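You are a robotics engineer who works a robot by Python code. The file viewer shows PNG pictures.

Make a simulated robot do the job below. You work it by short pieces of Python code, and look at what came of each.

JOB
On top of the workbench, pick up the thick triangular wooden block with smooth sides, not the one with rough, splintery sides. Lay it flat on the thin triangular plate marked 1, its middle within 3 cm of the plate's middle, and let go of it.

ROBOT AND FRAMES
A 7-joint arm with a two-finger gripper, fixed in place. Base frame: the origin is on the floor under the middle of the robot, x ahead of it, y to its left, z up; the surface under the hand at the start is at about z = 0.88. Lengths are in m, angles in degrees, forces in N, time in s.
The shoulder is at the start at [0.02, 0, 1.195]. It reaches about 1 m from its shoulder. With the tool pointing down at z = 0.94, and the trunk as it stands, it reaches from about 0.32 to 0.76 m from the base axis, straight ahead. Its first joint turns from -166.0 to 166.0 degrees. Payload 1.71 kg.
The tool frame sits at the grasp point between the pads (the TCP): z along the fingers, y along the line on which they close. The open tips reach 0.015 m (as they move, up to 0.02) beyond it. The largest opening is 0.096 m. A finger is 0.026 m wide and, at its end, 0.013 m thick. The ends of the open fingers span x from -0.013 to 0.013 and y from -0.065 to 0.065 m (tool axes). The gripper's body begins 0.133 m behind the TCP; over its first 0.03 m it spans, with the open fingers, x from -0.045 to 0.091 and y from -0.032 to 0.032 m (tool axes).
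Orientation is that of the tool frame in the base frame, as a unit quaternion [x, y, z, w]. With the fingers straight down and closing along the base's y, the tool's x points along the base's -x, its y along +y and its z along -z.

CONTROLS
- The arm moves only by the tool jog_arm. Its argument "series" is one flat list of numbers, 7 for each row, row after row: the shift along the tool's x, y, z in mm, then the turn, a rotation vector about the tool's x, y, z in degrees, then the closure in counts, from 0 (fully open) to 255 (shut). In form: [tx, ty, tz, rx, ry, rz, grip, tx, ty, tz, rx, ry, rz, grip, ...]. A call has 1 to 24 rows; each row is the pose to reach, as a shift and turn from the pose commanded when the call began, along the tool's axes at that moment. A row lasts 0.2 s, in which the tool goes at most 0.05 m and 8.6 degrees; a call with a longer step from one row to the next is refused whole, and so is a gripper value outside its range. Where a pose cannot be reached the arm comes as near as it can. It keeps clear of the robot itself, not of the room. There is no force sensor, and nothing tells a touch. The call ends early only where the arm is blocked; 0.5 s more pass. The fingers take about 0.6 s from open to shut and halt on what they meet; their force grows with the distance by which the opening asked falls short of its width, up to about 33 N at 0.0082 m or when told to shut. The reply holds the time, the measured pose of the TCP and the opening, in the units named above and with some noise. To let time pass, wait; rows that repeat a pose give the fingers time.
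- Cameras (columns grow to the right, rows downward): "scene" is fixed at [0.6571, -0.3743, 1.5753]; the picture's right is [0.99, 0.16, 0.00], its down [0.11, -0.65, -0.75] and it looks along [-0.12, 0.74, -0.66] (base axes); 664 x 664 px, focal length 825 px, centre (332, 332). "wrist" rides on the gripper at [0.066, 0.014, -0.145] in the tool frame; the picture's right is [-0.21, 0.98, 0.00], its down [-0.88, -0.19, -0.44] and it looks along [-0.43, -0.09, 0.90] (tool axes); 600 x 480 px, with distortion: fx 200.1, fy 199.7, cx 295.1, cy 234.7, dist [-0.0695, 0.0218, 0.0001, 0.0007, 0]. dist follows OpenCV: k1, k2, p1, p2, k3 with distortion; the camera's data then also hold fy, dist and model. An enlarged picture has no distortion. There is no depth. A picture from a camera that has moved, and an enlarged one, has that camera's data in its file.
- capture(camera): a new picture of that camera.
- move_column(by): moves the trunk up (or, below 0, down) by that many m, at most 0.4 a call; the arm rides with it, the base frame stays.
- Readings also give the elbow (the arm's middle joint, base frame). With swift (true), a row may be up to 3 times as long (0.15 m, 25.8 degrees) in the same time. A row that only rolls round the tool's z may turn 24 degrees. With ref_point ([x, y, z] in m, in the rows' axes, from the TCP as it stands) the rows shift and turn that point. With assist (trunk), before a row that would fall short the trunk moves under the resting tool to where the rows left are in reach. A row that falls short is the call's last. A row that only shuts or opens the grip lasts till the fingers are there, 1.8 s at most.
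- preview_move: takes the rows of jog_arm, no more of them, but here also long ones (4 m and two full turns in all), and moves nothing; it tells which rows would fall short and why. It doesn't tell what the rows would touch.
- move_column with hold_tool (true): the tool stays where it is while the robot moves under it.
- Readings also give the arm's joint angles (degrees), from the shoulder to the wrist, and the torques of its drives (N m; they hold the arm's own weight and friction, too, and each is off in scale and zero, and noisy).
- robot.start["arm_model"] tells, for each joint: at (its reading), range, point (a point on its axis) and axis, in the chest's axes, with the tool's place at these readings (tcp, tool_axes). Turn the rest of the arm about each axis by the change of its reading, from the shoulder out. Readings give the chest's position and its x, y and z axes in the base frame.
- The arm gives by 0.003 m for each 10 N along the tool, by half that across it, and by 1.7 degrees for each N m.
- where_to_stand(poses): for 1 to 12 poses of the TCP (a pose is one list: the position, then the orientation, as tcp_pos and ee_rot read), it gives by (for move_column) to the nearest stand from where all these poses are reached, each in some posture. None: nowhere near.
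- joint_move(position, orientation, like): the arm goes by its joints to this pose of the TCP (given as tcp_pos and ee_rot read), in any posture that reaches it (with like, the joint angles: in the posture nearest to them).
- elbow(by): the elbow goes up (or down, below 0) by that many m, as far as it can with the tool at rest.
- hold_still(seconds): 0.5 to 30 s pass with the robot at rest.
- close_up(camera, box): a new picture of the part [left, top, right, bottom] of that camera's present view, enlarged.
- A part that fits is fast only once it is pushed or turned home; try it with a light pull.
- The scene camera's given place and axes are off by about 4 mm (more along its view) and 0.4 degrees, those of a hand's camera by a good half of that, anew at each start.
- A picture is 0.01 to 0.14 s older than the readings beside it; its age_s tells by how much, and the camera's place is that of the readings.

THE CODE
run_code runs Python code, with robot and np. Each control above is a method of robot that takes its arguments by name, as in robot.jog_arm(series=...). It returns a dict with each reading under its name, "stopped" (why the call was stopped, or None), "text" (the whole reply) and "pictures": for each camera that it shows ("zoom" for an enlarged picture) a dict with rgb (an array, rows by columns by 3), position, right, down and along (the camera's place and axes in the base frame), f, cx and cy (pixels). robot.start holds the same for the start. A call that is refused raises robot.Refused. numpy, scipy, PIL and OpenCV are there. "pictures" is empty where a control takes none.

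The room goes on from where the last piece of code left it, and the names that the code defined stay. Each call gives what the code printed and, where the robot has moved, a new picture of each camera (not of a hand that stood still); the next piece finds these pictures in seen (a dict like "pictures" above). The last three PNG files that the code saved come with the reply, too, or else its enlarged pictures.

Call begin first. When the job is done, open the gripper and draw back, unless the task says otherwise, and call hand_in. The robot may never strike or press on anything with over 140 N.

Request:
begin()

```text
The code runs in /workdir/runs/start0.
time_s: 0.0
tcp_pos: [0.3241, 0.4699, 1.0957]
ee_rot: [-0.002, 1.0, 0.0, 0.0]
gripper_width: 0.0959
joint angles: [-60.4, 32.2, -2.1, 92.1, 0.5, 55.1, 58.3]
joint torques: [-1.23, -20.92, -0.58, -9.02, -0.24, 0.28, 0.38]
elbow: [0.1415, 0.2151, 1.5171]
trunk travel left (down, up): [-0.275, 0.111]
chest position: [0.0195, 0.0007, 1.195]
chest axes: [[0.9999, 0.0005, -0.0166], [-0.0005, 1.0, -0.0001], [0.0166, 0.0001, 0.9999]]
at 0 s; pictures: scene, wrist
```

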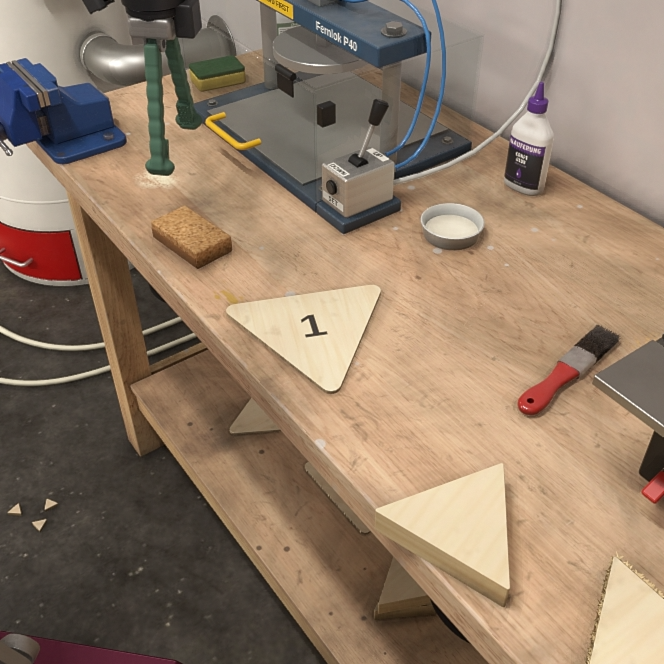

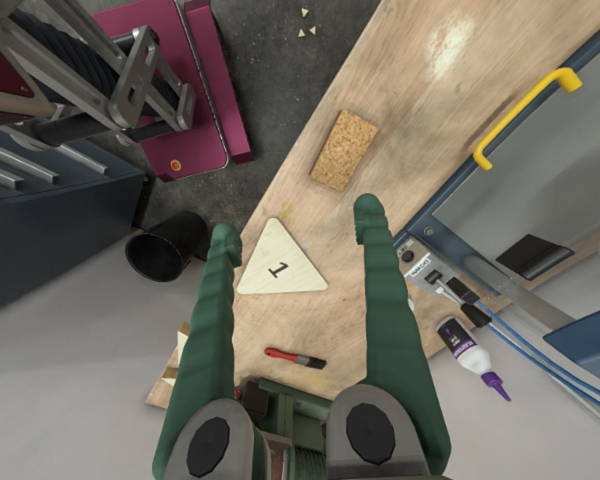

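```python
import json
s=robot.start
for k,v in s.items():
    if k=='pictures':
        for c,p in v.items():
            print(c,{a:b for a,b in p.items() if a!='rgb'})
    else: print(k,v)
r=robot.close_up(camera='scene',box=[350,430,550,630])
r=robot.close_up(camera='scene',box=[484,484,664,664])
r=robot.close_up(camera='scene',box=[205,240,405,440])
```

```text
stopped None
text time_s: 0.0
tcp_pos: [0.3241, 0.4699, 1.0957]
ee_rot: [-0.002, 1.0, 0.0, 0.0]
gripper_width: 0.0959
joint angles: [-60.4, 32.2, -2.1, 92.1, 0.5, 55.1, 58.3]
joint torques: [-1.23, -20.92, -0.58, -9.02, -0.24, 0.28, 0.38]
elbow: [0.1415, 0.2151, 1.5171]
trunk travel left (down, up): [-0.275, 0.111]
chest position: [0.0195, 0.0007, 1.195]
chest axes: [[0.9999, 0.0005, -0.0166], [-0.0005, 1.0, -0.0001], [0.0166, 0.0001, 0.9999]]
time_s 0.0
tcp_pos [0.3241, 0.4699, 1.0957]
ee_rot [-0.002, 1.0, 0.0, 0.0]
gripper_width 0.0959
joint angles [-60.4, 32.2, -2.1, 92.1, 0.5, 55.1, 58.3]
joint torques [-1.23, -20.92, -0.58, -9.02, -0.24, 0.28, 0.38]
elbow [0.1415, 0.2151, 1.5171]
trunk travel left (down, up) [-0.275, 0.111]
chest position [0.0195, 0.0007, 1.195]
chest axes [[0.9999, 0.0005, -0.0166], [-0.0005, 1.0, -0.0001], [0.0166, 0.0001, 0.9999]]
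scene {'position': array([ 0.6571, -0.3743,  1.5753]), 'right': array([0.9867, 0.1623, 0.    ]), 'down': array([ 0.1068, -0.6493, -0.753 ]), 'along': array([-0.1222,  0.743 , -0.658 ]), 'f': 824.6, 'cx': 332.0, 'cy': 332.0, 'age_s': 0.061}
wrist {'position': array([0.2581, 0.4854, 1.2396]), 'right': array([0.2056, 0.9786, 0.002 ]), 'down': array([ 0.8761, -0.1849,  0.4453]), 'along': array([ 0.4361, -0.0897, -0.8954]), 'f': 200.1, 'cx': 295.1, 'cy': 234.7, 'fy': 199.7, 'dist': array([-0.0695,  0.0218,  0.0001,  0.0007,  0.    ]), 'model': 'radial', 'age_s': 0.037}
arm_model {'at': [-60.44, 32.22, -2.14, 92.08, 0.52, 55.13, 58.31], 'range': [[-164.0, 164.0], [-84.0, 118.0], [-147.0, 147.0], [2.0, 147.0], [-164.0, 164.0], [-115.0, 115.0], [-172.0, 172.0]], 'point': [[0.003, -0.0001, -0.1689], [0.0002, -0.0001, 0.0005], [0.0303, 0.0559, 0.1031], [0.1181, 0.2142, 0.3225], [0.1768, 0.3086, 0.2945], [0.2798, 0.4692, 0.167], [0.2821, 0.4693, 0.097]], 'axis': [[0.0166, 0.0001, -0.9999], [-0.8697, 0.4934, -0.0144], [0.249, 0.4637, 0.8503], [-0.8532, 0.5205, -0.034], [0.449, 0.6997, -0.5558], [-0.8507, 0.5249, -0.0264], [0.0325, 0.0024, -0.9995]], 'slides': [False, False, False, False, False, False, False], 'tcp': [0.2882, 0.4698, -0.0899], 'tool_axes': [[-0.9995, -0.0004, -0.0325], [-0.0005, 1.0, 0.0024], [0.0325, 0.0024, -0.9995]]}
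at 0 s; pictures: 002_zoom.png, 003_zoom.png, 004_zoom.png
```

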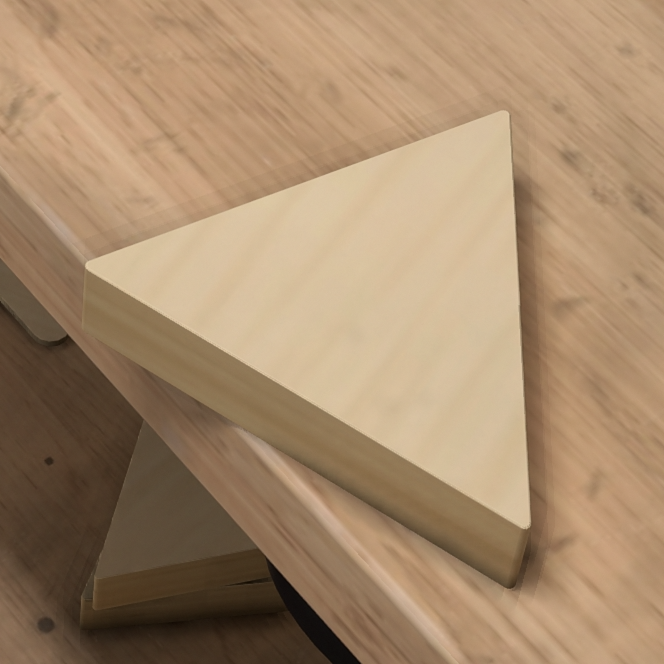

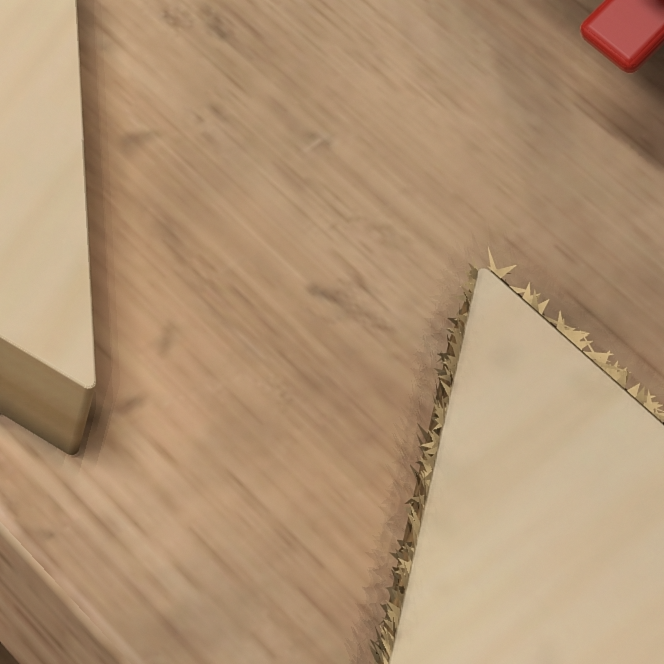

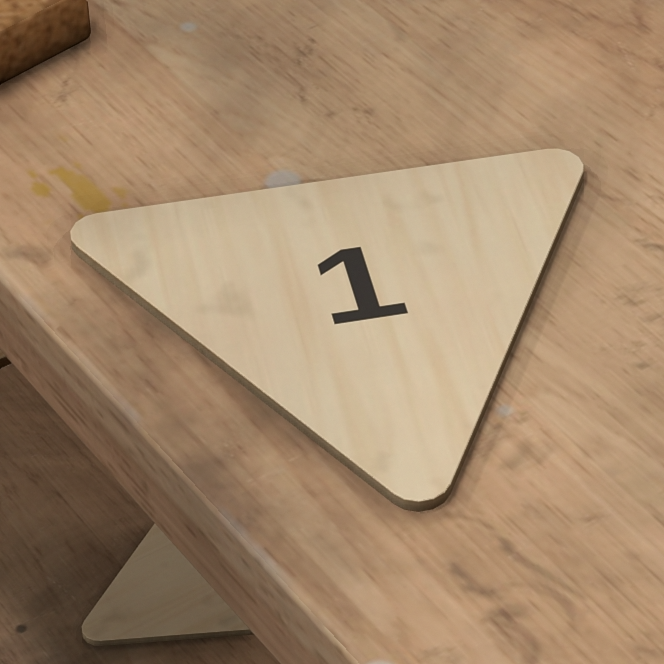

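```python
import cv2
from PIL import Image, ImageDraw
from scipy.spatial.transform import Rotation as R
def ray(p,u,v):
    if 'dist' in p and p.get('dist') is not None and np.any(p['dist']):
        K=np.array([[p['f'],0,p['cx']],[0,p.get('fy',p['f']),p['cy']],[0,0,1]])
        n=cv2.undistortPointsIter(np.array([[[u,v]]],float),K,np.array(p['dist'],float),None,None,(3,100,1e-9))[0,0]
    else:
        n=[(u-p['cx'])/p['f'],(v-p['cy'])/p.get('fy',p['f'])]
    d=np.array(p['along'])+n[0]*np.array(p['right'])+n[1]*np.array(p['down'])
    return np.array(p['position']),d/np.linalg.norm(d)
def onz(p,u,v,z):
    o,d=ray(p,u,v); return o+d*(z-o[2])/d[2]
def proj(p,X):
    X=np.array(X,float)-p['position']
    x,y,z=X@p['right'],X@p['down'],X@p['along']
    x/=z;y/=z
    if 'dist' in p and p.get('dist') is not None:
        k1,k2,p1,p2,k3=p['dist'];r2=x*x+y*y
        f=1+k1*r2+k2*r2*r2+k3*r2**3
        x,y=x*f+2*p1*x*y+p2*(r2+2*x*x),y*f+p1*(r2+2*y*y)+2*p2*x*y
    return np.array([p['f']*x+p['cx'],p.get('fy',p['f'])*y+p['cy']])
def tri(obs):
    A=np.zeros((3,3));b=np.zeros(3)
    for p,u,v in obs:
        o,d=ray(p,u,v);M=np.eye(3)-np.outer(d,d);A+=M;b+=M@o
    X=np.linalg.solve(A,b)
    return X,[np.round(proj(p,X)-[u,v],1) for p,u,v in obs]
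np.set_printoptions(precision=4,suppress=True)
S0=s['pictures']['scene'];W0=s['pictures']['wrist']
k=200/664
for z in (0.90,0.91):
    P=[onz(S0,350+u*k,430+v*k,z) for u,v in [(83,264),(509,108),(530,531)]]
    print(z,P,[np.linalg.norm(P[i]-P[i-1]) for i in range(3)])
P=[onz(S0,205+u*k,240+v*k,0.885) for u,v in [(45,221),(597,141),(437,525)]]
print('plate',P,np.mean(P,0),[np.linalg.norm(P[i]-P[i-1]) for i in range(3)])
print('edge',[onz(S0,u,v,0.88) for u,v in [(80,188),(200,315),(320,443),(440,570),(520,655)]])
print(tri([(S0,314,326),(W0,278,269)]))
print(tri([(S0,227,310),(W0,273,217)]))
print(tri([(S0,379,287),(W0,327,288)]))
print(tri([(S0,334,391),(W0,238,293)]))
print(r['pictures']['zoom'].keys())
```

```text
0.9 [array([0.6178, 0.1294, 0.9   ]), array([0.7437, 0.2113, 0.9   ]), array([0.7506, 0.0602, 0.9   ])] [np.float64(0.14981430972214285), np.float64(0.15023484190338904), np.float64(0.15128468220668403)]
0.91 [array([0.6184, 0.1219, 0.91  ]), array([0.7424, 0.2026, 0.91  ]), array([0.7493, 0.0537, 0.91  ])] [np.float64(0.14759582446044955), np.float64(0.14801012930301316), np.float64(0.14904442332608742)]
plate [array([0.373 , 0.4312, 0.885 ]), array([0.5834, 0.5184, 0.885 ]), array([0.5532, 0.2905, 0.885 ])] [0.5032 0.4133 0.885 ] [np.float64(0.2286416877789293), np.float64(0.22774399984118834), np.float64(0.22985810409129212)]
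edge [array([0.0729, 0.6911, 0.88  ]), array([0.3515, 0.4162, 0.88  ]), array([0.5452, 0.2238, 0.88  ]), array([0.6872, 0.0839, 0.88  ]), array([0.7626, 0.0092, 0.88  ])]
(array([0.5033, 0.4   , 0.893 ]), [array([-2.6,  1.7]), array([1.2, 1.4])])
(array([0.3859, 0.4186, 0.8899]), [array([-1.8,  0.7]), array([0.9, 1. ])])
(array([0.5763, 0.4946, 0.8924]), [array([-1.3,  1.3]), array([0.7, 0.8])])
(array([0.5483, 0.2923, 0.8929]), [array([-1.3,  0.8]), array([0.5, 0.6])])
dict_keys(['position', 'right', 'down', 'along', 'f', 'cx', 'cy', 'age_s', 'rgb'])
at 0 s; pictures: none, as the robot has not moved
```

```python
state={'p':np.array(s['tcp_pos']),'R':R.from_quat(s['ee_rot']),'g':0}
last=s
def rows_to(p,Rt,g,step=0.03,ang=6,p0=None,R0=None):
    p0=state['p'] if p0 is None else p0; R0=state['R'] if R0 is None else R0
    d=R0.inv().apply(np.array(p)-p0); rv=(R0.inv()*Rt).as_rotvec(degrees=True)
    n=int(max(1,np.ceil(np.linalg.norm(d)/step),np.ceil(np.linalg.norm(rv)/ang)))
    return d,rv,n
def show(r):
    print('t',r['time_s'],'pos',r['tcp_pos'],'rot',r['ee_rot'],'w',r['gripper_width'],'stop',r['stopped'])
    print('  q',r['joint angles'],'tq',r['joint torques'],'elbow',r['elbow'],'trunk',r['trunk travel left (down, up)'])
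def sync(r):
    state['p']=np.array(r['tcp_pos']);state['R']=R.from_quat(r['ee_rot'])
def go(p=None,Rt=None,g=None,step=0.03,ang=6,verbose=True):
    global last
    p=state['p'].copy() if p is None else np.array(p,float); Rt=state['R'] if Rt is None else Rt
    g=state['g'] if g is None else g
    while True:
        d,rv,n=rows_to(p,Rt,g,step,ang)
        m=min(n,24);ser=[]
        for i in range(1,m+1):
            ser+=list(d*1000*i/n)+list(rv*i/n)+[g]
        r=robot.jog_arm(series=[float(x) for x in ser]);last=r;state['g']=g
        if r['stopped']:
            print('STOPPED',r['text']);sync(r);return r
        state['p']=state['p']+state['R'].apply(d*m/n);state['R']=state['R']*R.from_rotvec(rv*m/n,degrees=True)
        if m==n:break
    if verbose:
        show(r);print('  err mm',np.round((np.array(r['tcp_pos'])-state['p'])*1000,1),'deg',np.round((R.from_quat(r['ee_rot'])*state['R'].inv()).as_rotvec(degrees=True),2))
    return r
def prev(p,Rt,g=None):
    d,rv,n=rows_to(p,Rt,0)
    r=robot.preview_move(series=[float(x) for x in list(d*1000)+list(rv)+[state['g'] if g is None else g]])
    print(r['text']);return r
Rdown=R.from_quat([0,1,0,0])
def Rz(a):return R.from_euler('z',a,degrees=True)
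prev([0.45,0.28,1.12],Rdown)
r=go([0.45,0.28,1.12],Rdown)
W1=robot.capture(camera='wrist')['pictures']['wrist']
r=go([0.58,0.06,1.10],Rdown)
print(r['text'])
```

```text
every row is in reach
t 2.7 pos [0.4494, 0.2808, 1.1185] rot [-0.002, 1.0, 0.001, -0.001] w 0.0959 stop None
  q [-37.6, 23.7, -4.1, 102.0, 1.6, 53.6, 32.8] tq [-1.37, -18.24, -0.54, -8.36, -0.33, 0.17, 0.41] elbow [0.1798, 0.1197, 1.5482] trunk [-0.275, 0.111]
  err mm [-0.6  0.8 -1.5] deg [0.11 0.11 0.23]
t 5.1 pos [0.5769, 0.0602, 1.0998] rot [-0.002, 1.0, 0.001, -0.001] w 0.0959 stop None
  q [-10.6, 30.7, -6.3, 93.4, 4.1, 55.3, 2.9] tq [-1.04, -19.43, -1.49, -9.26, -0.32, 0.2, 0.4] elbow [0.255, 0.0411, 1.5224] trunk [-0.275, 0.111]
  err mm [-3.1  0.2 -0.2] deg [0.11 0.11 0.23]
time_s: 5.1
tcp_pos: [0.5769, 0.0602, 1.0998]
ee_rot: [-0.002, 1.0, 0.001, -0.001]
gripper_width: 0.0959
joint angles: [-10.6, 30.7, -6.3, 93.4, 4.1, 55.3, 2.9]
joint torques: [-1.04, -19.43, -1.49, -9.26, -0.32, 0.2, 0.4]
elbow: [0.255, 0.0411, 1.5224]
joints allow a turn about the tool's z of: [210.0, -220.0]
trunk travel left (down, up): [-0.275, 0.111]
chest position: [0.0192, 0.0009, 1.195]
chest axes: [[0.9999, 0.0001, -0.0162], [-0.0001, 1.0, -0.0002], [0.0162, 0.0002, 0.9999]]
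at 5 s; pictures: scene, wrist
```

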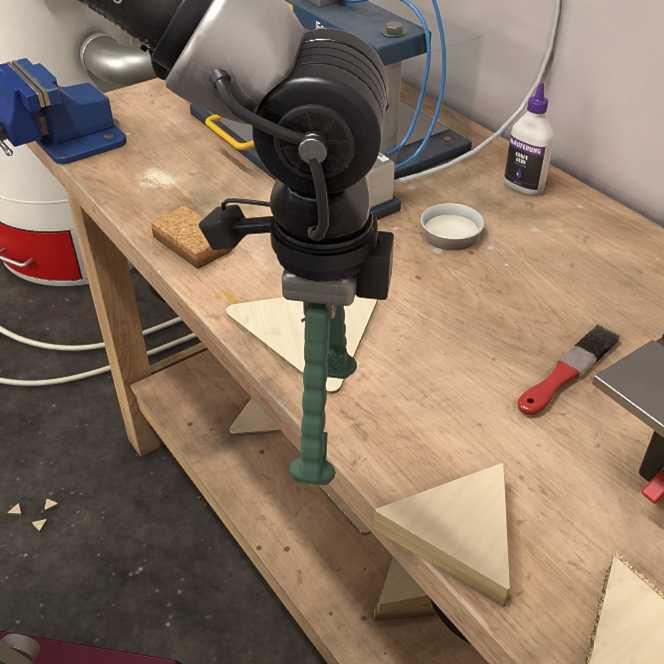

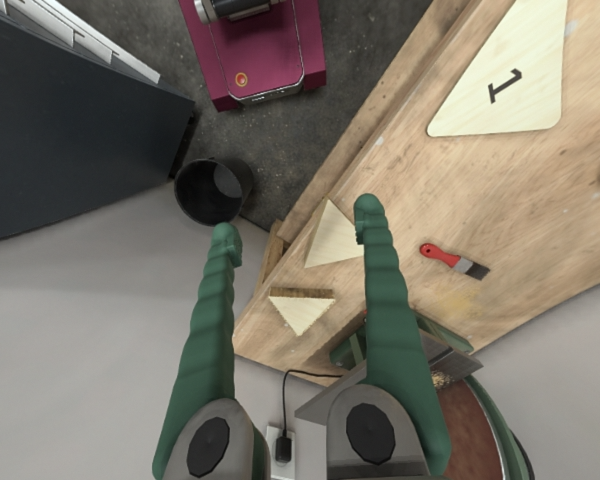

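```python
W2=seen['wrist']
r=go([0.70,0.11,1.02],Rdown)
W3=robot.capture(camera='wrist')['pictures']['wrist']
Z3=robot.close_up(camera='wrist',box=[200,90,440,282])['pictures']['zoom']
print({a:b for a,b in Z3.items() if a!='rgb'},Z3['rgb'].shape)
```

```text
t 6.9 pos [0.6989, 0.1072, 1.0174] rot [0.001, 1.0, 0.0, -0.002] w 0.0959 stop None
  q [-11.8, 54.0, -5.3, 62.5, 4.8, 62.9, 6.4] tq [-0.59, -27.57, -0.9, -8.86, -0.23, 0.22, 0.32] elbow [0.3617, 0.0687, 1.4005] trunk [-0.275, 0.111]
  err mm [-1.1 -2.8 -2.6] deg [ 0.    0.23 -0.11]
{'position': array([0.6339, 0.122 , 1.1636]), 'right': array([0.2044, 0.9789, 0.0018]), 'down': array([ 0.8787, -0.1842,  0.4405]), 'along': array([ 0.4315, -0.0885, -0.8978]), 'f': 474.9, 'cx': 237.0, 'cy': 362.3, 'age_s': 0.024} (479, 600, 3)
at 7 s; pictures: scene, wrist, 012_zoom.png
```

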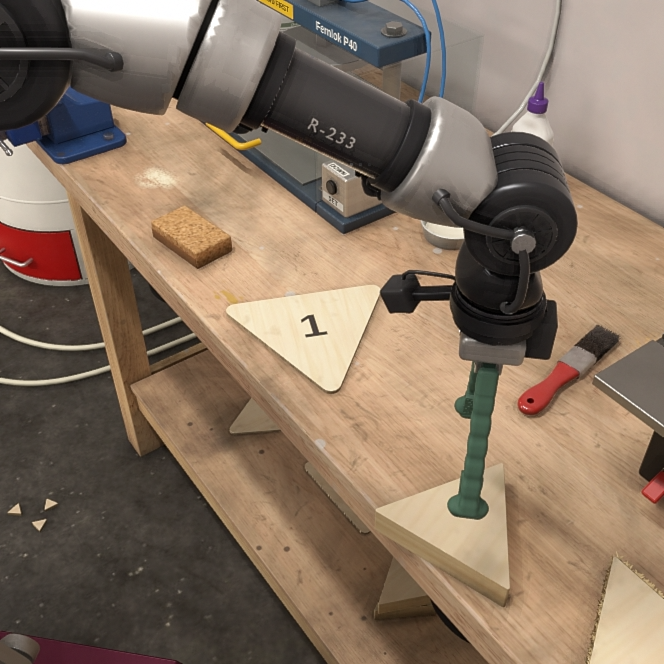

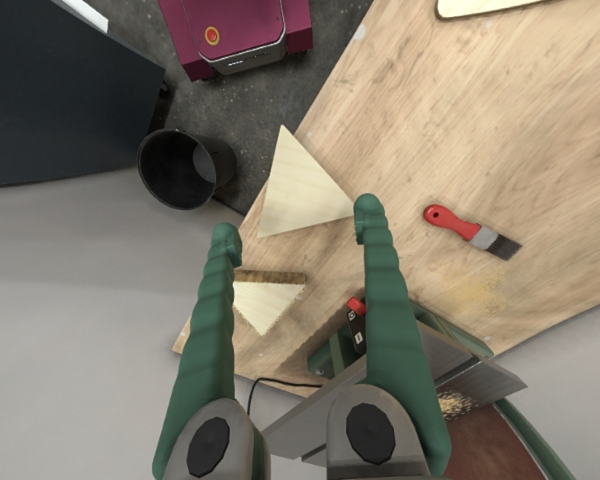

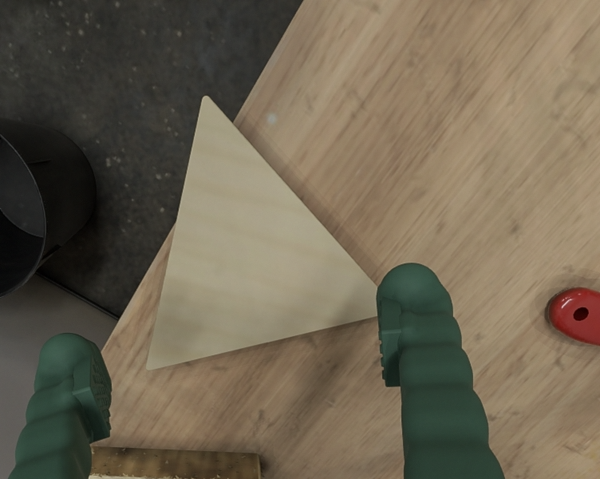

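```python
ZS=robot.close_up(camera='scene',box=[350,430,550,630])['pictures']['zoom']
r=go([0.745,0.17,1.02],Rdown)
Z4=robot.close_up(camera='wrist',box=[130,50,370,242])['pictures']['zoom']
r=go([0.58,0.40,1.02],Rdown)
Z5=robot.close_up(camera='wrist',box=[160,10,440,234])['pictures']['zoom']
```

```text
t 8.2 pos [0.7437, 0.1663, 1.0178] rot [0.004, 1.0, -0.002, -0.011] w 0.0959 stop None
  q [-14.6, 68.3, -5.3, 31.9, 4.9, 80.2, 12.2] tq [-0.93, -30.26, -0.66, -9.54, -0.15, 0.23, 0.38] elbow [0.3978, 0.0959, 1.3068] trunk [-0.275, 0.111]
  err mm [-1.3 -3.7 -2.2] deg [-0.23  1.26 -0.46]
t 10.9 pos [0.5791, 0.3945, 1.0198] rot [0.004, 1.0, -0.001, -0.002] w 0.0959 stop None
  q [-39.0, 53.8, -5.7, 62.8, 4.6, 62.8, 34.1] tq [-1.53, -27.15, -0.62, -9.54, -0.11, 0.31, 0.34] elbow [0.2925, 0.2159, 1.4029] trunk [-0.275, 0.111]
  err mm [-0.9 -5.5 -0.2] deg [-0.11  0.23 -0.46]
at 11 s; pictures: scene, wrist, 014_zoom.png, 016_zoom.png, 018_zoom.png
```

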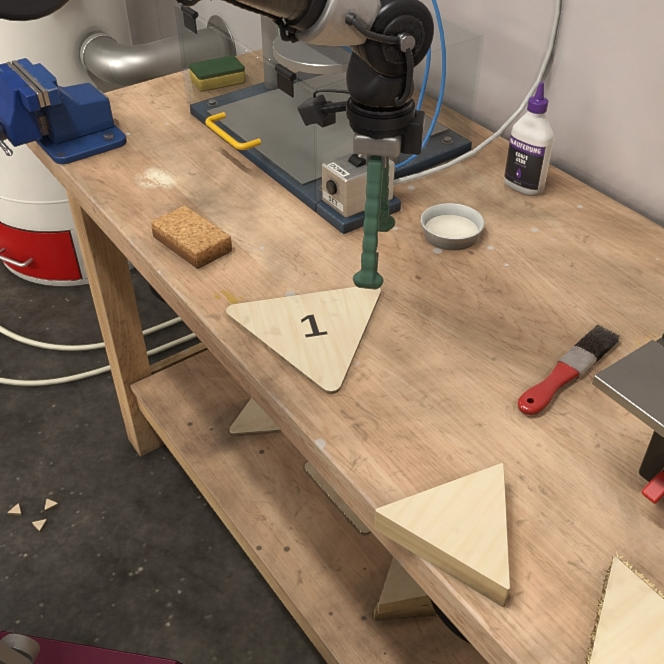

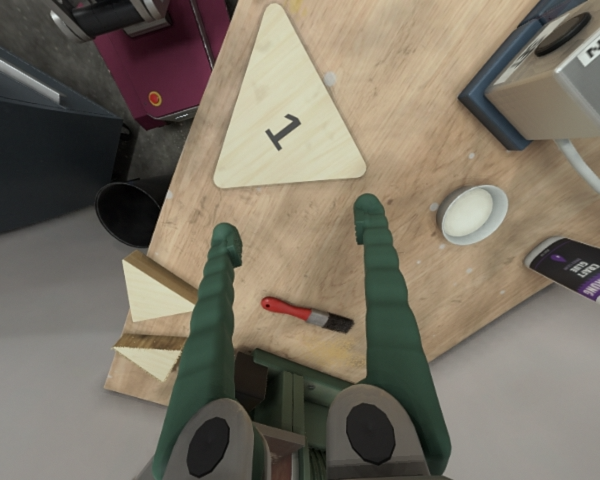

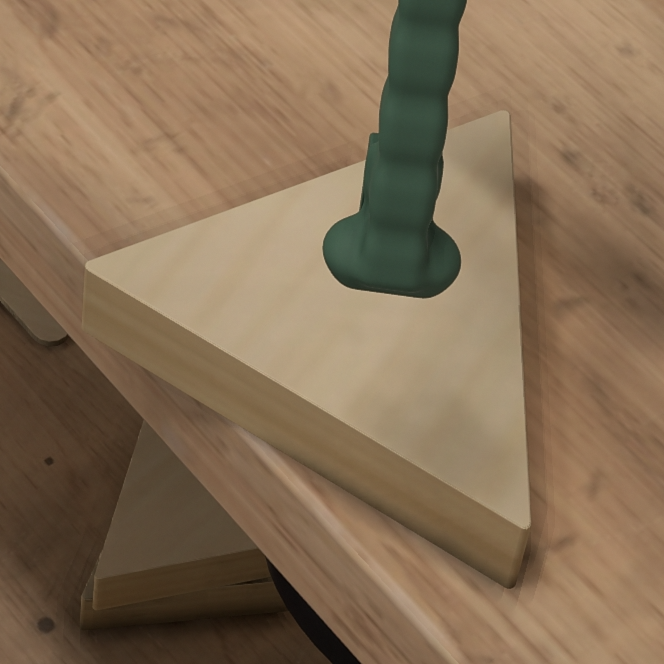

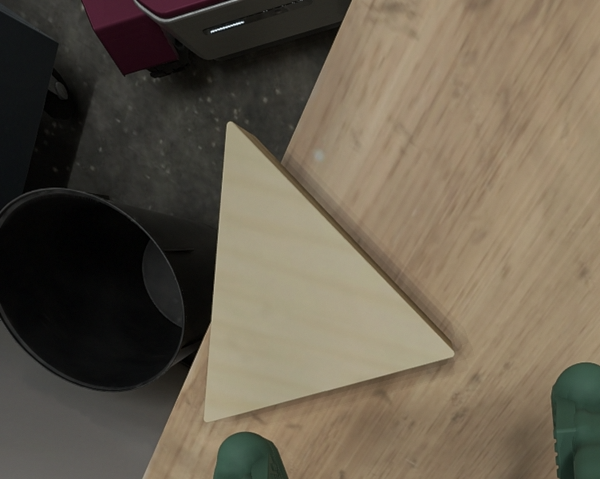

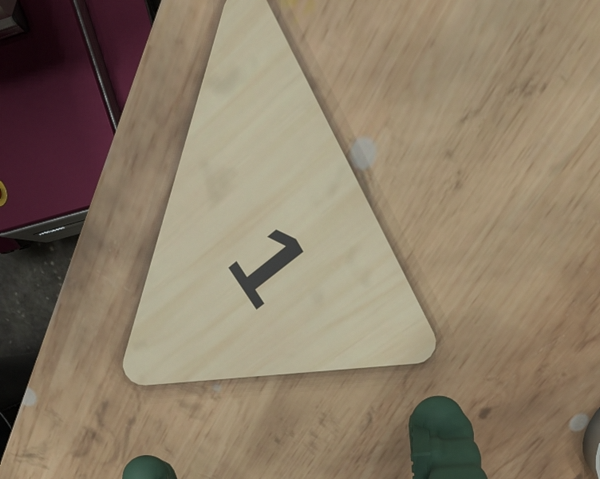

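```python
W5=seen['wrist']
print('A',tri([(ZS,86,264),(Z3,205,96),(Z4,229,121)]), tri([(Z3,205,96),(Z4,229,121),(W5,123,260),(W2,327,199)]))
print('B',tri([(ZS,507,111),(Z4,455,355)]))
print('C',tri([(ZS,528,528),(Z3,147,370),(Z4,205,421)]),tri([(Z3,147,370),(Z4,205,421),(W5,133,321),(W2,305,267)]))
print('Abot',tri([(ZS,84,333),(Z4,244,130)]))
ZP=None
print('spot edge',tri([(S0,320,443),(Z5,29,397),(W3,360,33)]))
print('spot plate',tri([(S0,205+283*k,240+179*k),(Z5,363,153)]))
print('spot plate2',tri([(S0,205+504*k,240+409*k),(Z5,216,388)]))
print('1 foot L',tri([(S0,205+334*k,240+324*k),(Z5,229,266)]))
print('1 foot R',tri([(S0,205+408*k,240+313*k),(Z5,257,309)]))
print('hole',tri([(S0,529,402),(Z3,581,314),(W5,267,303),(W2,426,250)]))
for z in (0.88,0.885):
  print(z,[onz(Z4,u,v,z) for u,v in [(351,0),(282,160),(208,328),(143,478)]])
  print(z,[onz(Z3,u,v,z) for u,v in [(303,0),(233,120),(172,228),(104,345)]])
  print(z,[onz(Z5,u,v,z) for u,v in [(161,0),(88,208),(0,458)]])
```

```text
A (array([0.6189, 0.1131, 0.9211]), [array([-3.5,  1.3]), array([4.7, 1.2]), array([-3.6,  1. ])]) (array([0.6175, 0.1109, 0.9137]), [array([-0. , -0.2]), array([-3.4,  2.2]), array([-0.1, -1.3]), array([1.1, 0.7])])
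B (array([0.739 , 0.1914, 0.9209]), [array([-4.6,  0.6]), array([0.9, 2.6])])
C (array([0.7459, 0.0478, 0.9191]), [array([-5.9,  2.2]), array([ 3.1, -0.1]), array([-1.7,  2.7])]) (array([0.7457, 0.0463, 0.9154]), [array([ 1.6, -2.8]), array([-1.5,  0.6]), array([0.3, 0. ]), array([-0.3,  0.5])])
Abot (array([0.6185, 0.1118, 0.8913]), [array([-6.9, -2.9]), array([1.1, 5.6])])
spot edge (array([0.5456, 0.2145, 0.887 ]), [array([-1.1,  2.2]), array([-1. ,  1.6]), array([ 2.8, -0.9])])
spot plate (array([0.4626, 0.4608, 0.8948]), [array([-0.8, -0.2]), array([0.4, 2.6])])
spot plate2 (array([0.5675, 0.3465, 0.8907]), [array([-1.2,  0.2]), array([1.1, 2. ])])
1 foot L (array([0.4989, 0.3764, 0.8964]), [array([-1.2, -0.1]), array([1.1, 2.7])])
1 foot R (array([0.5252, 0.3868, 0.8965]), [array([-1.2,  0. ]), array([1.1, 2.5])])
hole (array([0.7704, 0.3017, 0.8979]), [array([-1.4,  3.5]), array([-1.1, -2.6]), array([0.5, 1.7]), array([1.8, 0.3])])
0.88 [array([0.5777, 0.1748, 0.88  ]), array([0.6299, 0.1235, 0.88  ]), array([0.7006, 0.0529, 0.88  ]), array([ 0.7847, -0.0301,  0.88  ])]
0.88 [array([0.5855, 0.1652, 0.88  ]), array([0.6292, 0.1213, 0.88  ]), array([0.6769, 0.0747, 0.88  ]), array([0.7401, 0.0116, 0.88  ])]
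0.88 [array([0.377 , 0.3739, 0.88  ]), array([0.4495, 0.3012, 0.88  ]), array([0.5842, 0.1656, 0.88  ])]
0.885 [array([0.5795, 0.175 , 0.885 ]), array([0.6308, 0.1246, 0.885 ]), array([0.7002, 0.0552, 0.885 ]), array([ 0.7828, -0.0264,  0.885 ])]
0.885 [array([0.5864, 0.1645, 0.885 ]), array([0.6293, 0.1213, 0.885 ]), array([0.6761, 0.0756, 0.885 ]), array([0.7382, 0.0135, 0.885 ])]
0.885 [array([0.3794, 0.3745, 0.885 ]), array([0.4506, 0.3031, 0.885 ]), array([0.583 , 0.1699, 0.885 ])]
at 11 s; pictures: none, as the robot has not moved
```

```python
r=go([0.60,0.18,1.08],Rz(-85)*Rdown)
c=proj(S0,state['p']);print(c)
box=[int(c[0]-110),int(c[1]-150),int(c[0]+110),int(c[1]+70)]
F0=robot.close_up(camera='scene',box=box)['pictures']['zoom']
out={}
for g in (40,80,175):
    r=go(g=g,verbose=False);print(g,r['gripper_width'],r['tcp_pos'])
    if g!=40: out[g]=robot.close_up(camera='scene',box=box)['pictures']['zoom']
```

```text
t 14.4 pos [0.5964, 0.1778, 1.0778] rot [0.677, 0.736, 0.002, -0.001] w 0.0959 stop None
  q [-35.0, 40.0, -27.7, 84.8, 20.3, 59.3, 87.8] tq [-0.58, -22.24, -3.65, -8.99, -0.34, 0.34, 0.36] elbow [0.2615, 0.1475, 1.4814] trunk [-0.275, 0.111]
  err mm [-3.6 -2.2 -2.2] deg [ 0.25 -0.07 -0.22]
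[369.2282 339.7016]
40 0.0805 [0.5963, 0.1778, 1.0776]
80 0.0664 [0.5961, 0.1774, 1.0776]
175 0.0299 [0.5968, 0.1773, 1.0774]
at 16 s; pictures: scene, wrist, 021_zoom.png, 024_zoom.png, 026_zoom.png
```

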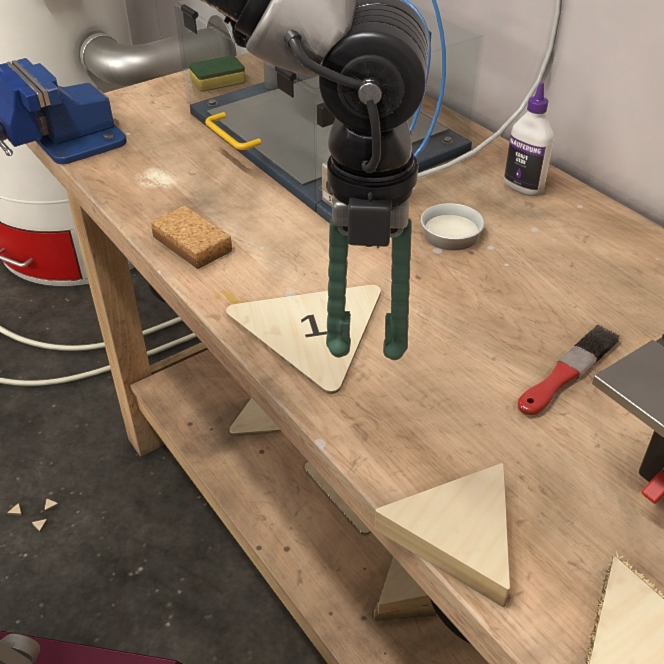

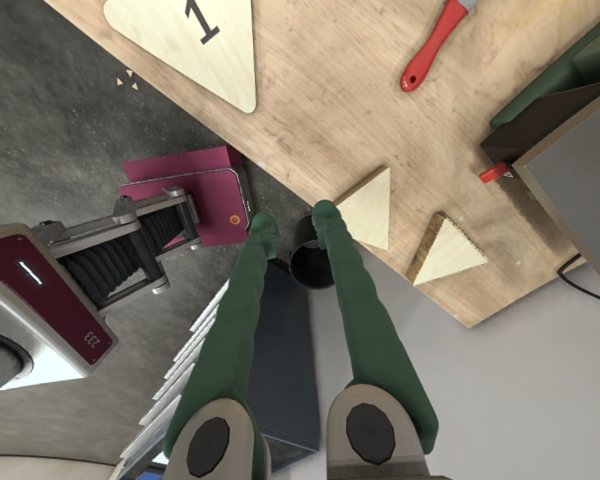

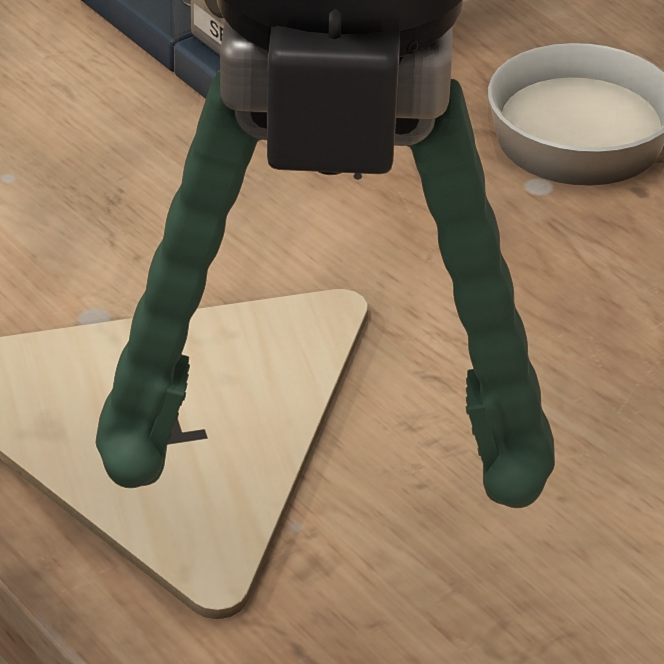

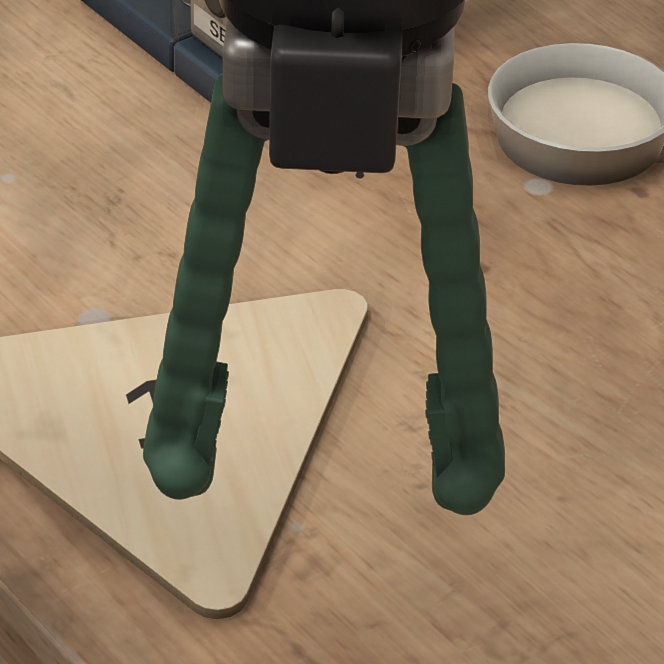

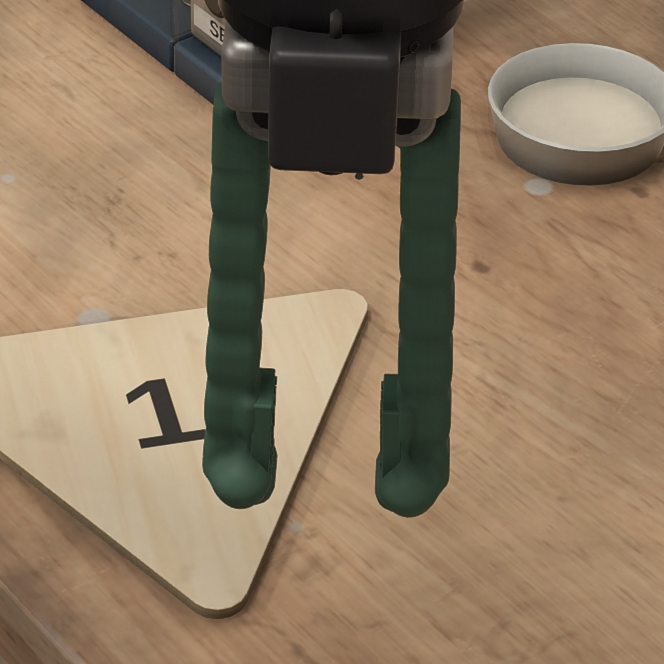

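```python
for z in (0.911,0.914,0.917):
    P4=[onz(Z4,u,v,z) for u,v in [(229,121),(455,355),(205,421)]]
    P3=[onz(Z3,u,v,z) for u,v in [(205,96),(147,370)]]
    print(z,P4,P3,[round(np.linalg.norm(P4[i]-P4[i-1]),4) for i in range(3)],np.mean(P4,0))
def goto(p,Rt=None,g=None,step=0.03,ang=6,tol=0.001,it=2):
    p=np.array(p,float)
    Rt=state['R'] if Rt is None else Rt
    r=go(p,Rt,g,step,ang,verbose=False)
    for i in range(it):
        if r['stopped']:break
        e=p-np.array(r['tcp_pos'])
        sync(r)
        if np.linalg.norm(e)<tol:break
        r=go(p,Rt,g,step,ang,verbose=False)
    show(r);print('  err mm',np.round((np.array(r['tcp_pos'])-p)*1000,1),'deg',np.round((R.from_quat(r['ee_rot'])*Rt.inv()).as_rotvec(degrees=True),2))
    return r
sync(last)
Rg=Rz(3.3)*Rdown
r=goto([0.672,0.114,0.98],Rg,g=0)
Z6=robot.close_up(camera='wrist',box=[180,90,420,282])['pictures']['zoom']
```

```text
0.911 [array([0.6163, 0.1119, 0.911 ]), array([0.7399, 0.1915, 0.911 ]), array([0.7468, 0.0449, 0.911 ])] [array([0.6174, 0.1107, 0.911 ]), array([0.7493, 0.0435, 0.911 ])] [np.float64(0.1466), np.float64(0.147), np.float64(0.1468)] [0.701  0.1161 0.911 ]
0.914 [array([0.6171, 0.1128, 0.914 ]), array([0.7392, 0.1914, 0.914 ]), array([0.746 , 0.0465, 0.914 ])] [array([0.6175, 0.1108, 0.914 ]), array([0.7479, 0.0444, 0.914 ])] [np.float64(0.1449), np.float64(0.1453), np.float64(0.1451)] [0.7008 0.1169 0.914 ]
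0.917 [array([0.6179, 0.1136, 0.917 ]), array([0.7385, 0.1913, 0.917 ]), array([0.7452, 0.0482, 0.917 ])] [array([0.6177, 0.111 , 0.917 ]), array([0.7465, 0.0453, 0.917 ])] [np.float64(0.1432), np.float64(0.1435), np.float64(0.1433)] [0.7005 0.1177 0.917 ]
t 20.4 pos [0.6712, 0.1135, 0.9802] rot [-0.028, 1.0, -0.001, -0.001] w 0.0958 stop None
  q [-12.6, 52.5, -4.3, 72.5, 3.9, 54.4, 4.6] tq [-1.07, -26.68, -1.08, -8.71, -0.28, 0.21, 0.41] elbow [0.3555, 0.0724, 1.4107] trunk [-0.275, 0.111]
  err mm [-0.8 -0.5  0.2] deg [-0.12  0.11 -0.09]
at 20 s; pictures: scene, wrist, 030_zoom.png
```

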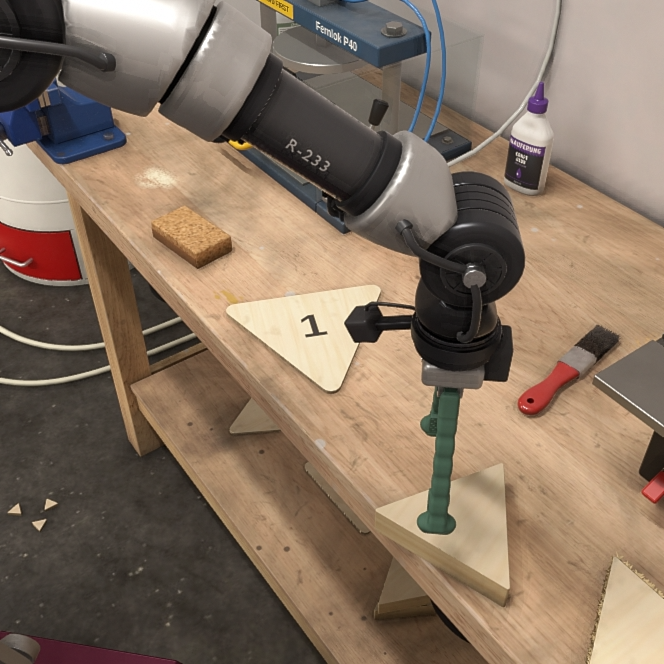

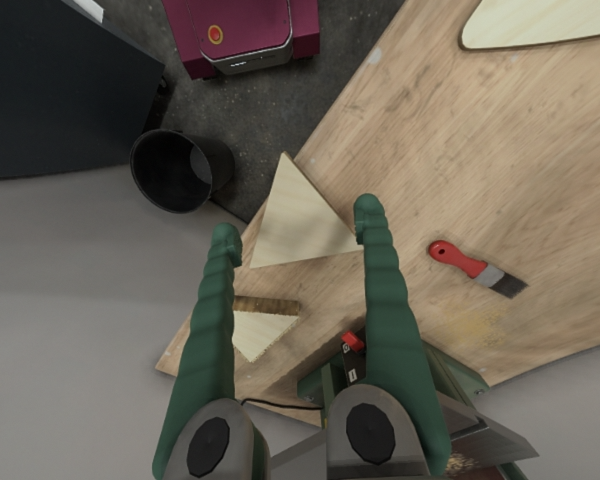

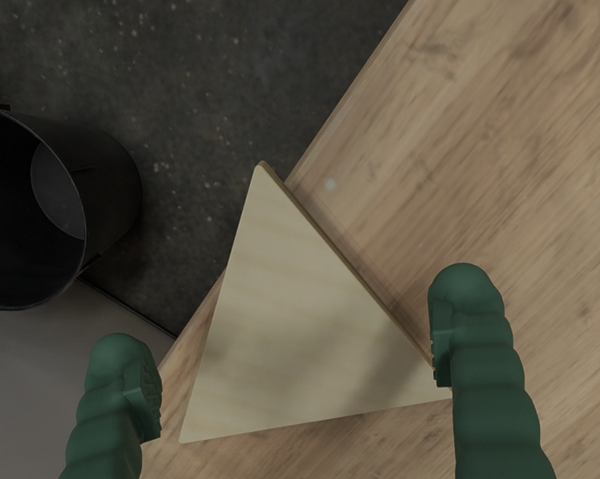

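```python
print([onz(Z6,u,v,0.913) for u,v in [(257,165),(180,442)]])
r=goto([0.676,0.1148,0.937],Rg,step=0.015)
Z7=robot.close_up(camera='wrist',box=[180,110,420,302])['pictures']['zoom']
ZS7=robot.close_up(camera='scene',box=[350,430,550,630])['pictures']['zoom']
```

```text
[array([0.6167, 0.1112, 0.913 ]), array([0.7468, 0.0454, 0.913 ])]
t 22.3 pos [0.6763, 0.1129, 0.9364] rot [-0.027, 1.0, 0.0, 0.004] w 0.0958 stop None
  q [-12.3, 56.5, -4.0, 72.1, 4.0, 50.2, 4.3] tq [-0.82, -27.06, -0.72, -8.5, -0.2, 0.25, 0.33] elbow [0.3694, 0.072, 1.3844] trunk [-0.275, 0.111]
  err mm [ 0.3 -1.9 -0.6] deg [ 0.01 -0.46 -0.21]
at 22 s; pictures: scene, wrist, 035_zoom.png, 036_zoom.png
```

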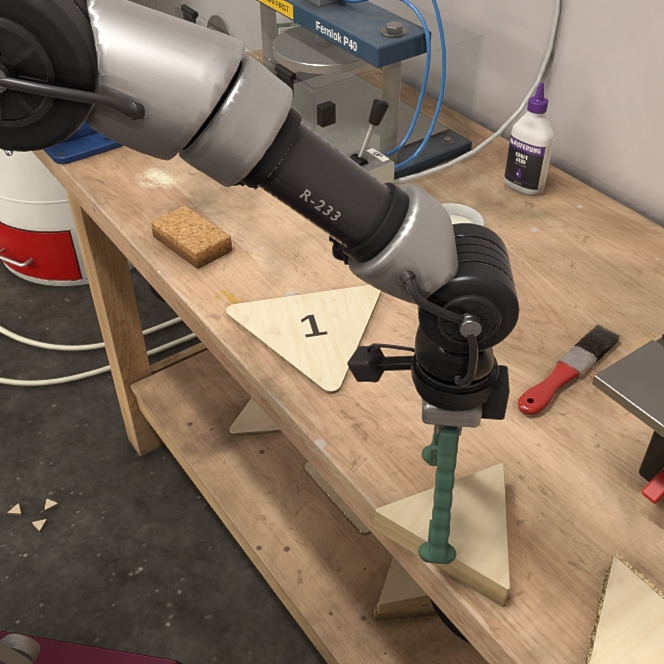

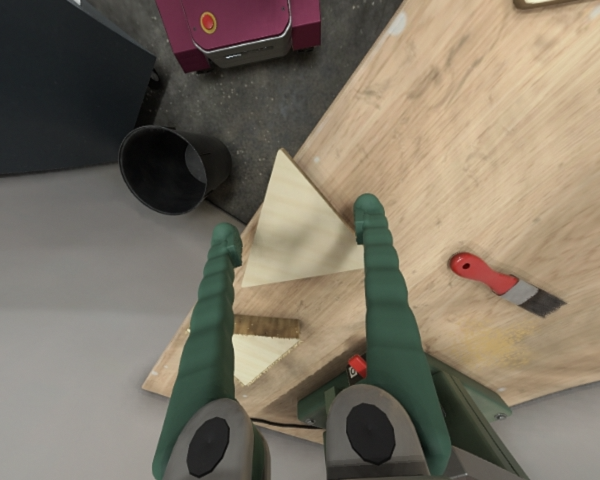

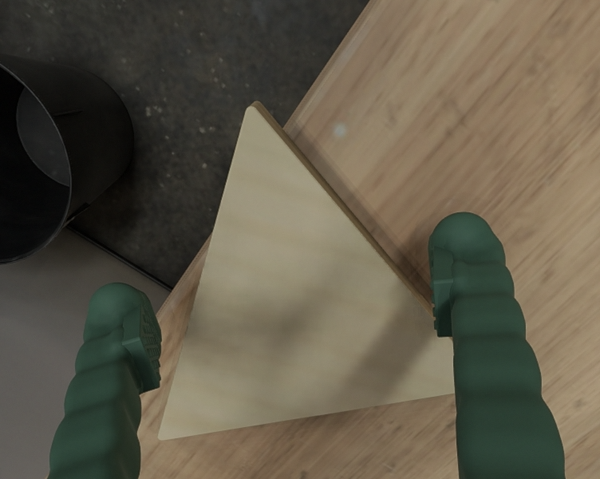

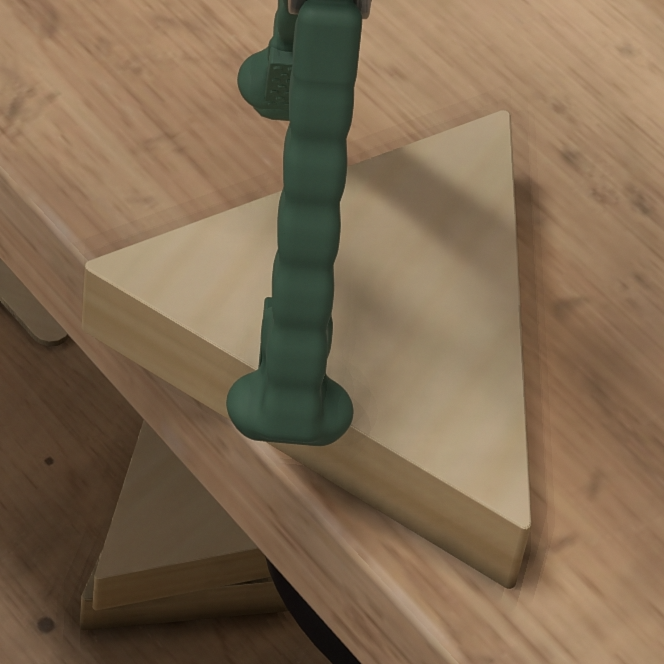

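```python
print([onz(Z7,u,v,0.913) for u,v in [(250,106),(159,439)]])
r=go([0.675,0.1162,0.921],Rg,step=0.008)
r=go([0.675,0.1162,0.907],Rg,step=0.006)
Z8=robot.close_up(camera='wrist',box=[180,110,420,302])['pictures']['zoom']
ZS8=robot.close_up(camera='scene',box=[350,430,550,630])['pictures']['zoom']
```

```text
[array([0.6157, 0.1107, 0.913 ]), array([0.746 , 0.0443, 0.913 ])]
t 23.4 pos [0.6768, 0.1157, 0.9214] rot [-0.027, 1.0, -0.001, 0.002] w 0.0958 stop None
  q [-12.5, 57.8, -4.0, 72.1, 4.1, 49.0, 4.5] tq [-1.18, -27.75, -0.94, -8.31, -0.28, 0.16, 0.38] elbow [0.3732, 0.0745, 1.3792] trunk [-0.275, 0.111]
  err mm [ 1.8 -0.5  0.4] deg [-0.11 -0.23 -0.21]
t 24.4 pos [0.6756, 0.1128, 0.9087] rot [-0.027, 1.0, -0.001, 0.002] w 0.0958 stop None
  q [-12.2, 59.2, -3.9, 71.9, 4.1, 47.8, 4.3] tq [-1.04, -27.6, -0.77, -8.33, -0.26, 0.16, 0.36] elbow [0.3784, 0.0744, 1.3682] trunk [-0.275, 0.111]
  err mm [ 0.6 -3.4  1.7] deg [-0.11 -0.23 -0.21]
at 24 s; pictures: scene, wrist, 040_zoom.png, 041_zoom.png
```

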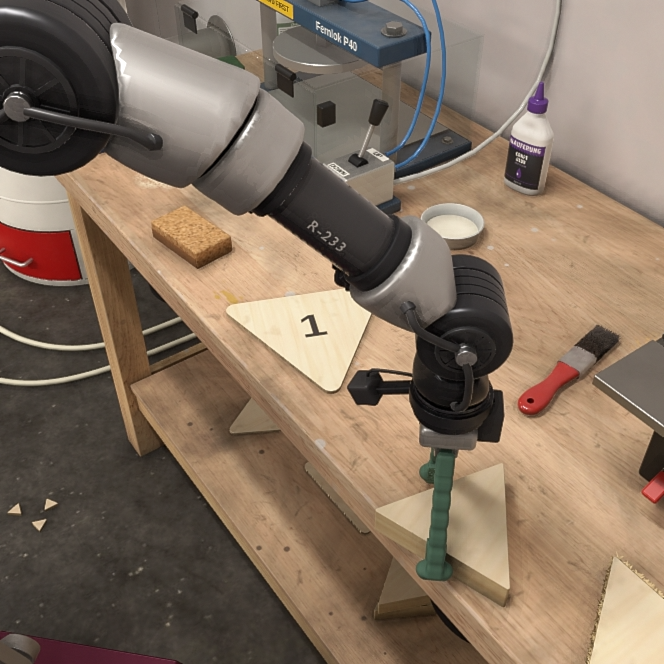

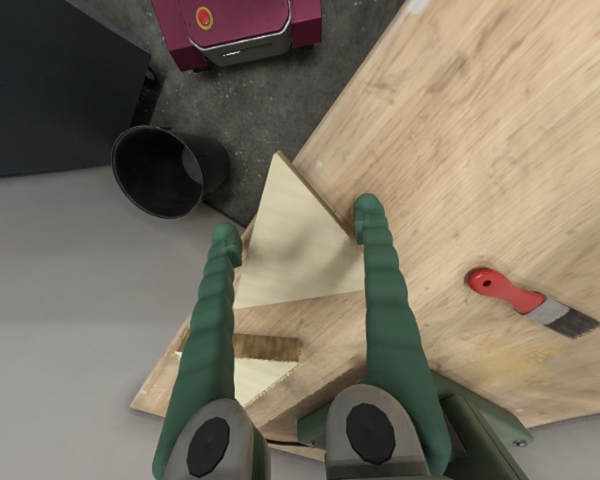

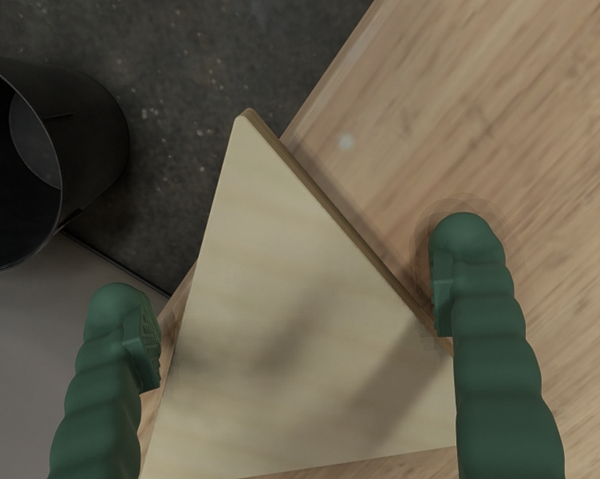

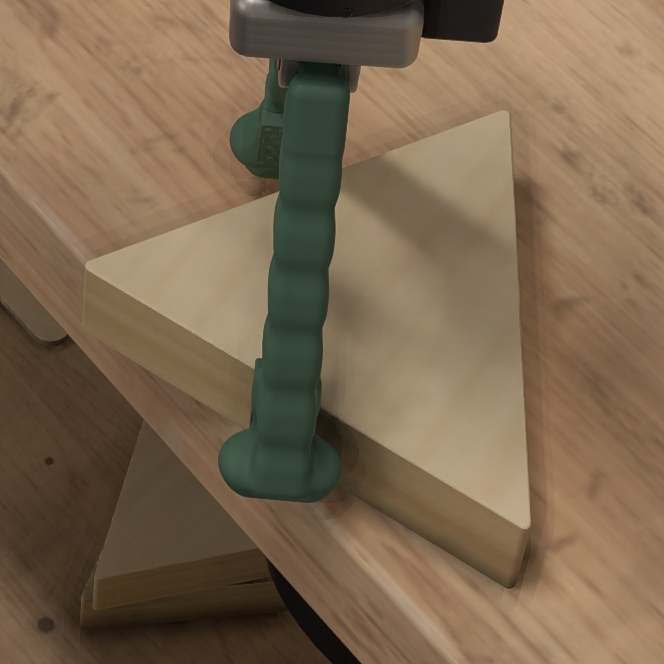

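```python
def gray(p):return cv2.cvtColor(np.ascontiguousarray(p['rgb']),cv2.COLOR_RGB2GRAY).astype(np.float32)
def track(ref,p,pts,h=22,sr=70):
    a,b=gray(ref),gray(p);o=[]
    for u,v in pts:
        T=a[v-h:v+h,u-h:u+h];x0=max(0,u-h-sr);y0=max(0,v-h-sr)
        M=cv2.matchTemplate(b[y0:v+h+sr,x0:u+h+sr],T,cv2.TM_CCOEFF_NORMED)
        _,m,_,l=cv2.minMaxLoc(M);o.append((l[0]+x0-(u-h),l[1]+y0-(v-h),round(m,2)))
    return o
BOX=[350,430,550,630];PTS=[(100,270),(498,125),(515,520)]
r=go([0.677,0.1175,0.9055],Rg,step=0.006)
for g in (15,27,39,51):
    r=go(g=g,verbose=False)
    Zs=robot.close_up(camera='scene',box=BOX)['pictures']['zoom']
    t=track(ZS8,Zs,PTS)
    print(g,round(0.0959*(1-g/255),4),r['gripper_width'],r['tcp_pos'],t)
    if max(abs(a[0])+abs(a[1]) for a in t)>14:break
Z9=robot.close_up(camera='wrist',box=[180,110,420,302])['pictures']['zoom']
```

```text
t 24.9 pos [0.677, 0.1148, 0.9053] rot [-0.027, 1.0, -0.001, 0.002] w 0.0958 stop None
  q [-12.3, 59.6, -3.9, 71.3, 4.1, 48.0, 4.4] tq [-0.92, -27.98, -0.88, -8.11, -0.22, 0.21, 0.37] elbow [0.3782, 0.0754, 1.3654] trunk [-0.275, 0.111]
  err mm [ 0.  -2.7 -0.2] deg [-0.11 -0.23 -0.21]
15 0.0903 0.0895 [0.677, 0.1145, 0.9054] [(2, -4, 0.98), (1, -4, 0.97), (1, -5, 1.0)]
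27 0.0857 0.0859 [0.6776, 0.1143, 0.9045] [(5, -6, 0.96), (3, -6, 0.96), (4, -8, 1.0)]
39 0.0812 0.0817 [0.6773, 0.1143, 0.9049] [(16, -10, 0.95), (19, -3, 0.93), (12, -5, 1.0)]
at 26 s; pictures: scene, wrist, 047_zoom.png, 049_zoom.png, 050_zoom.png
```

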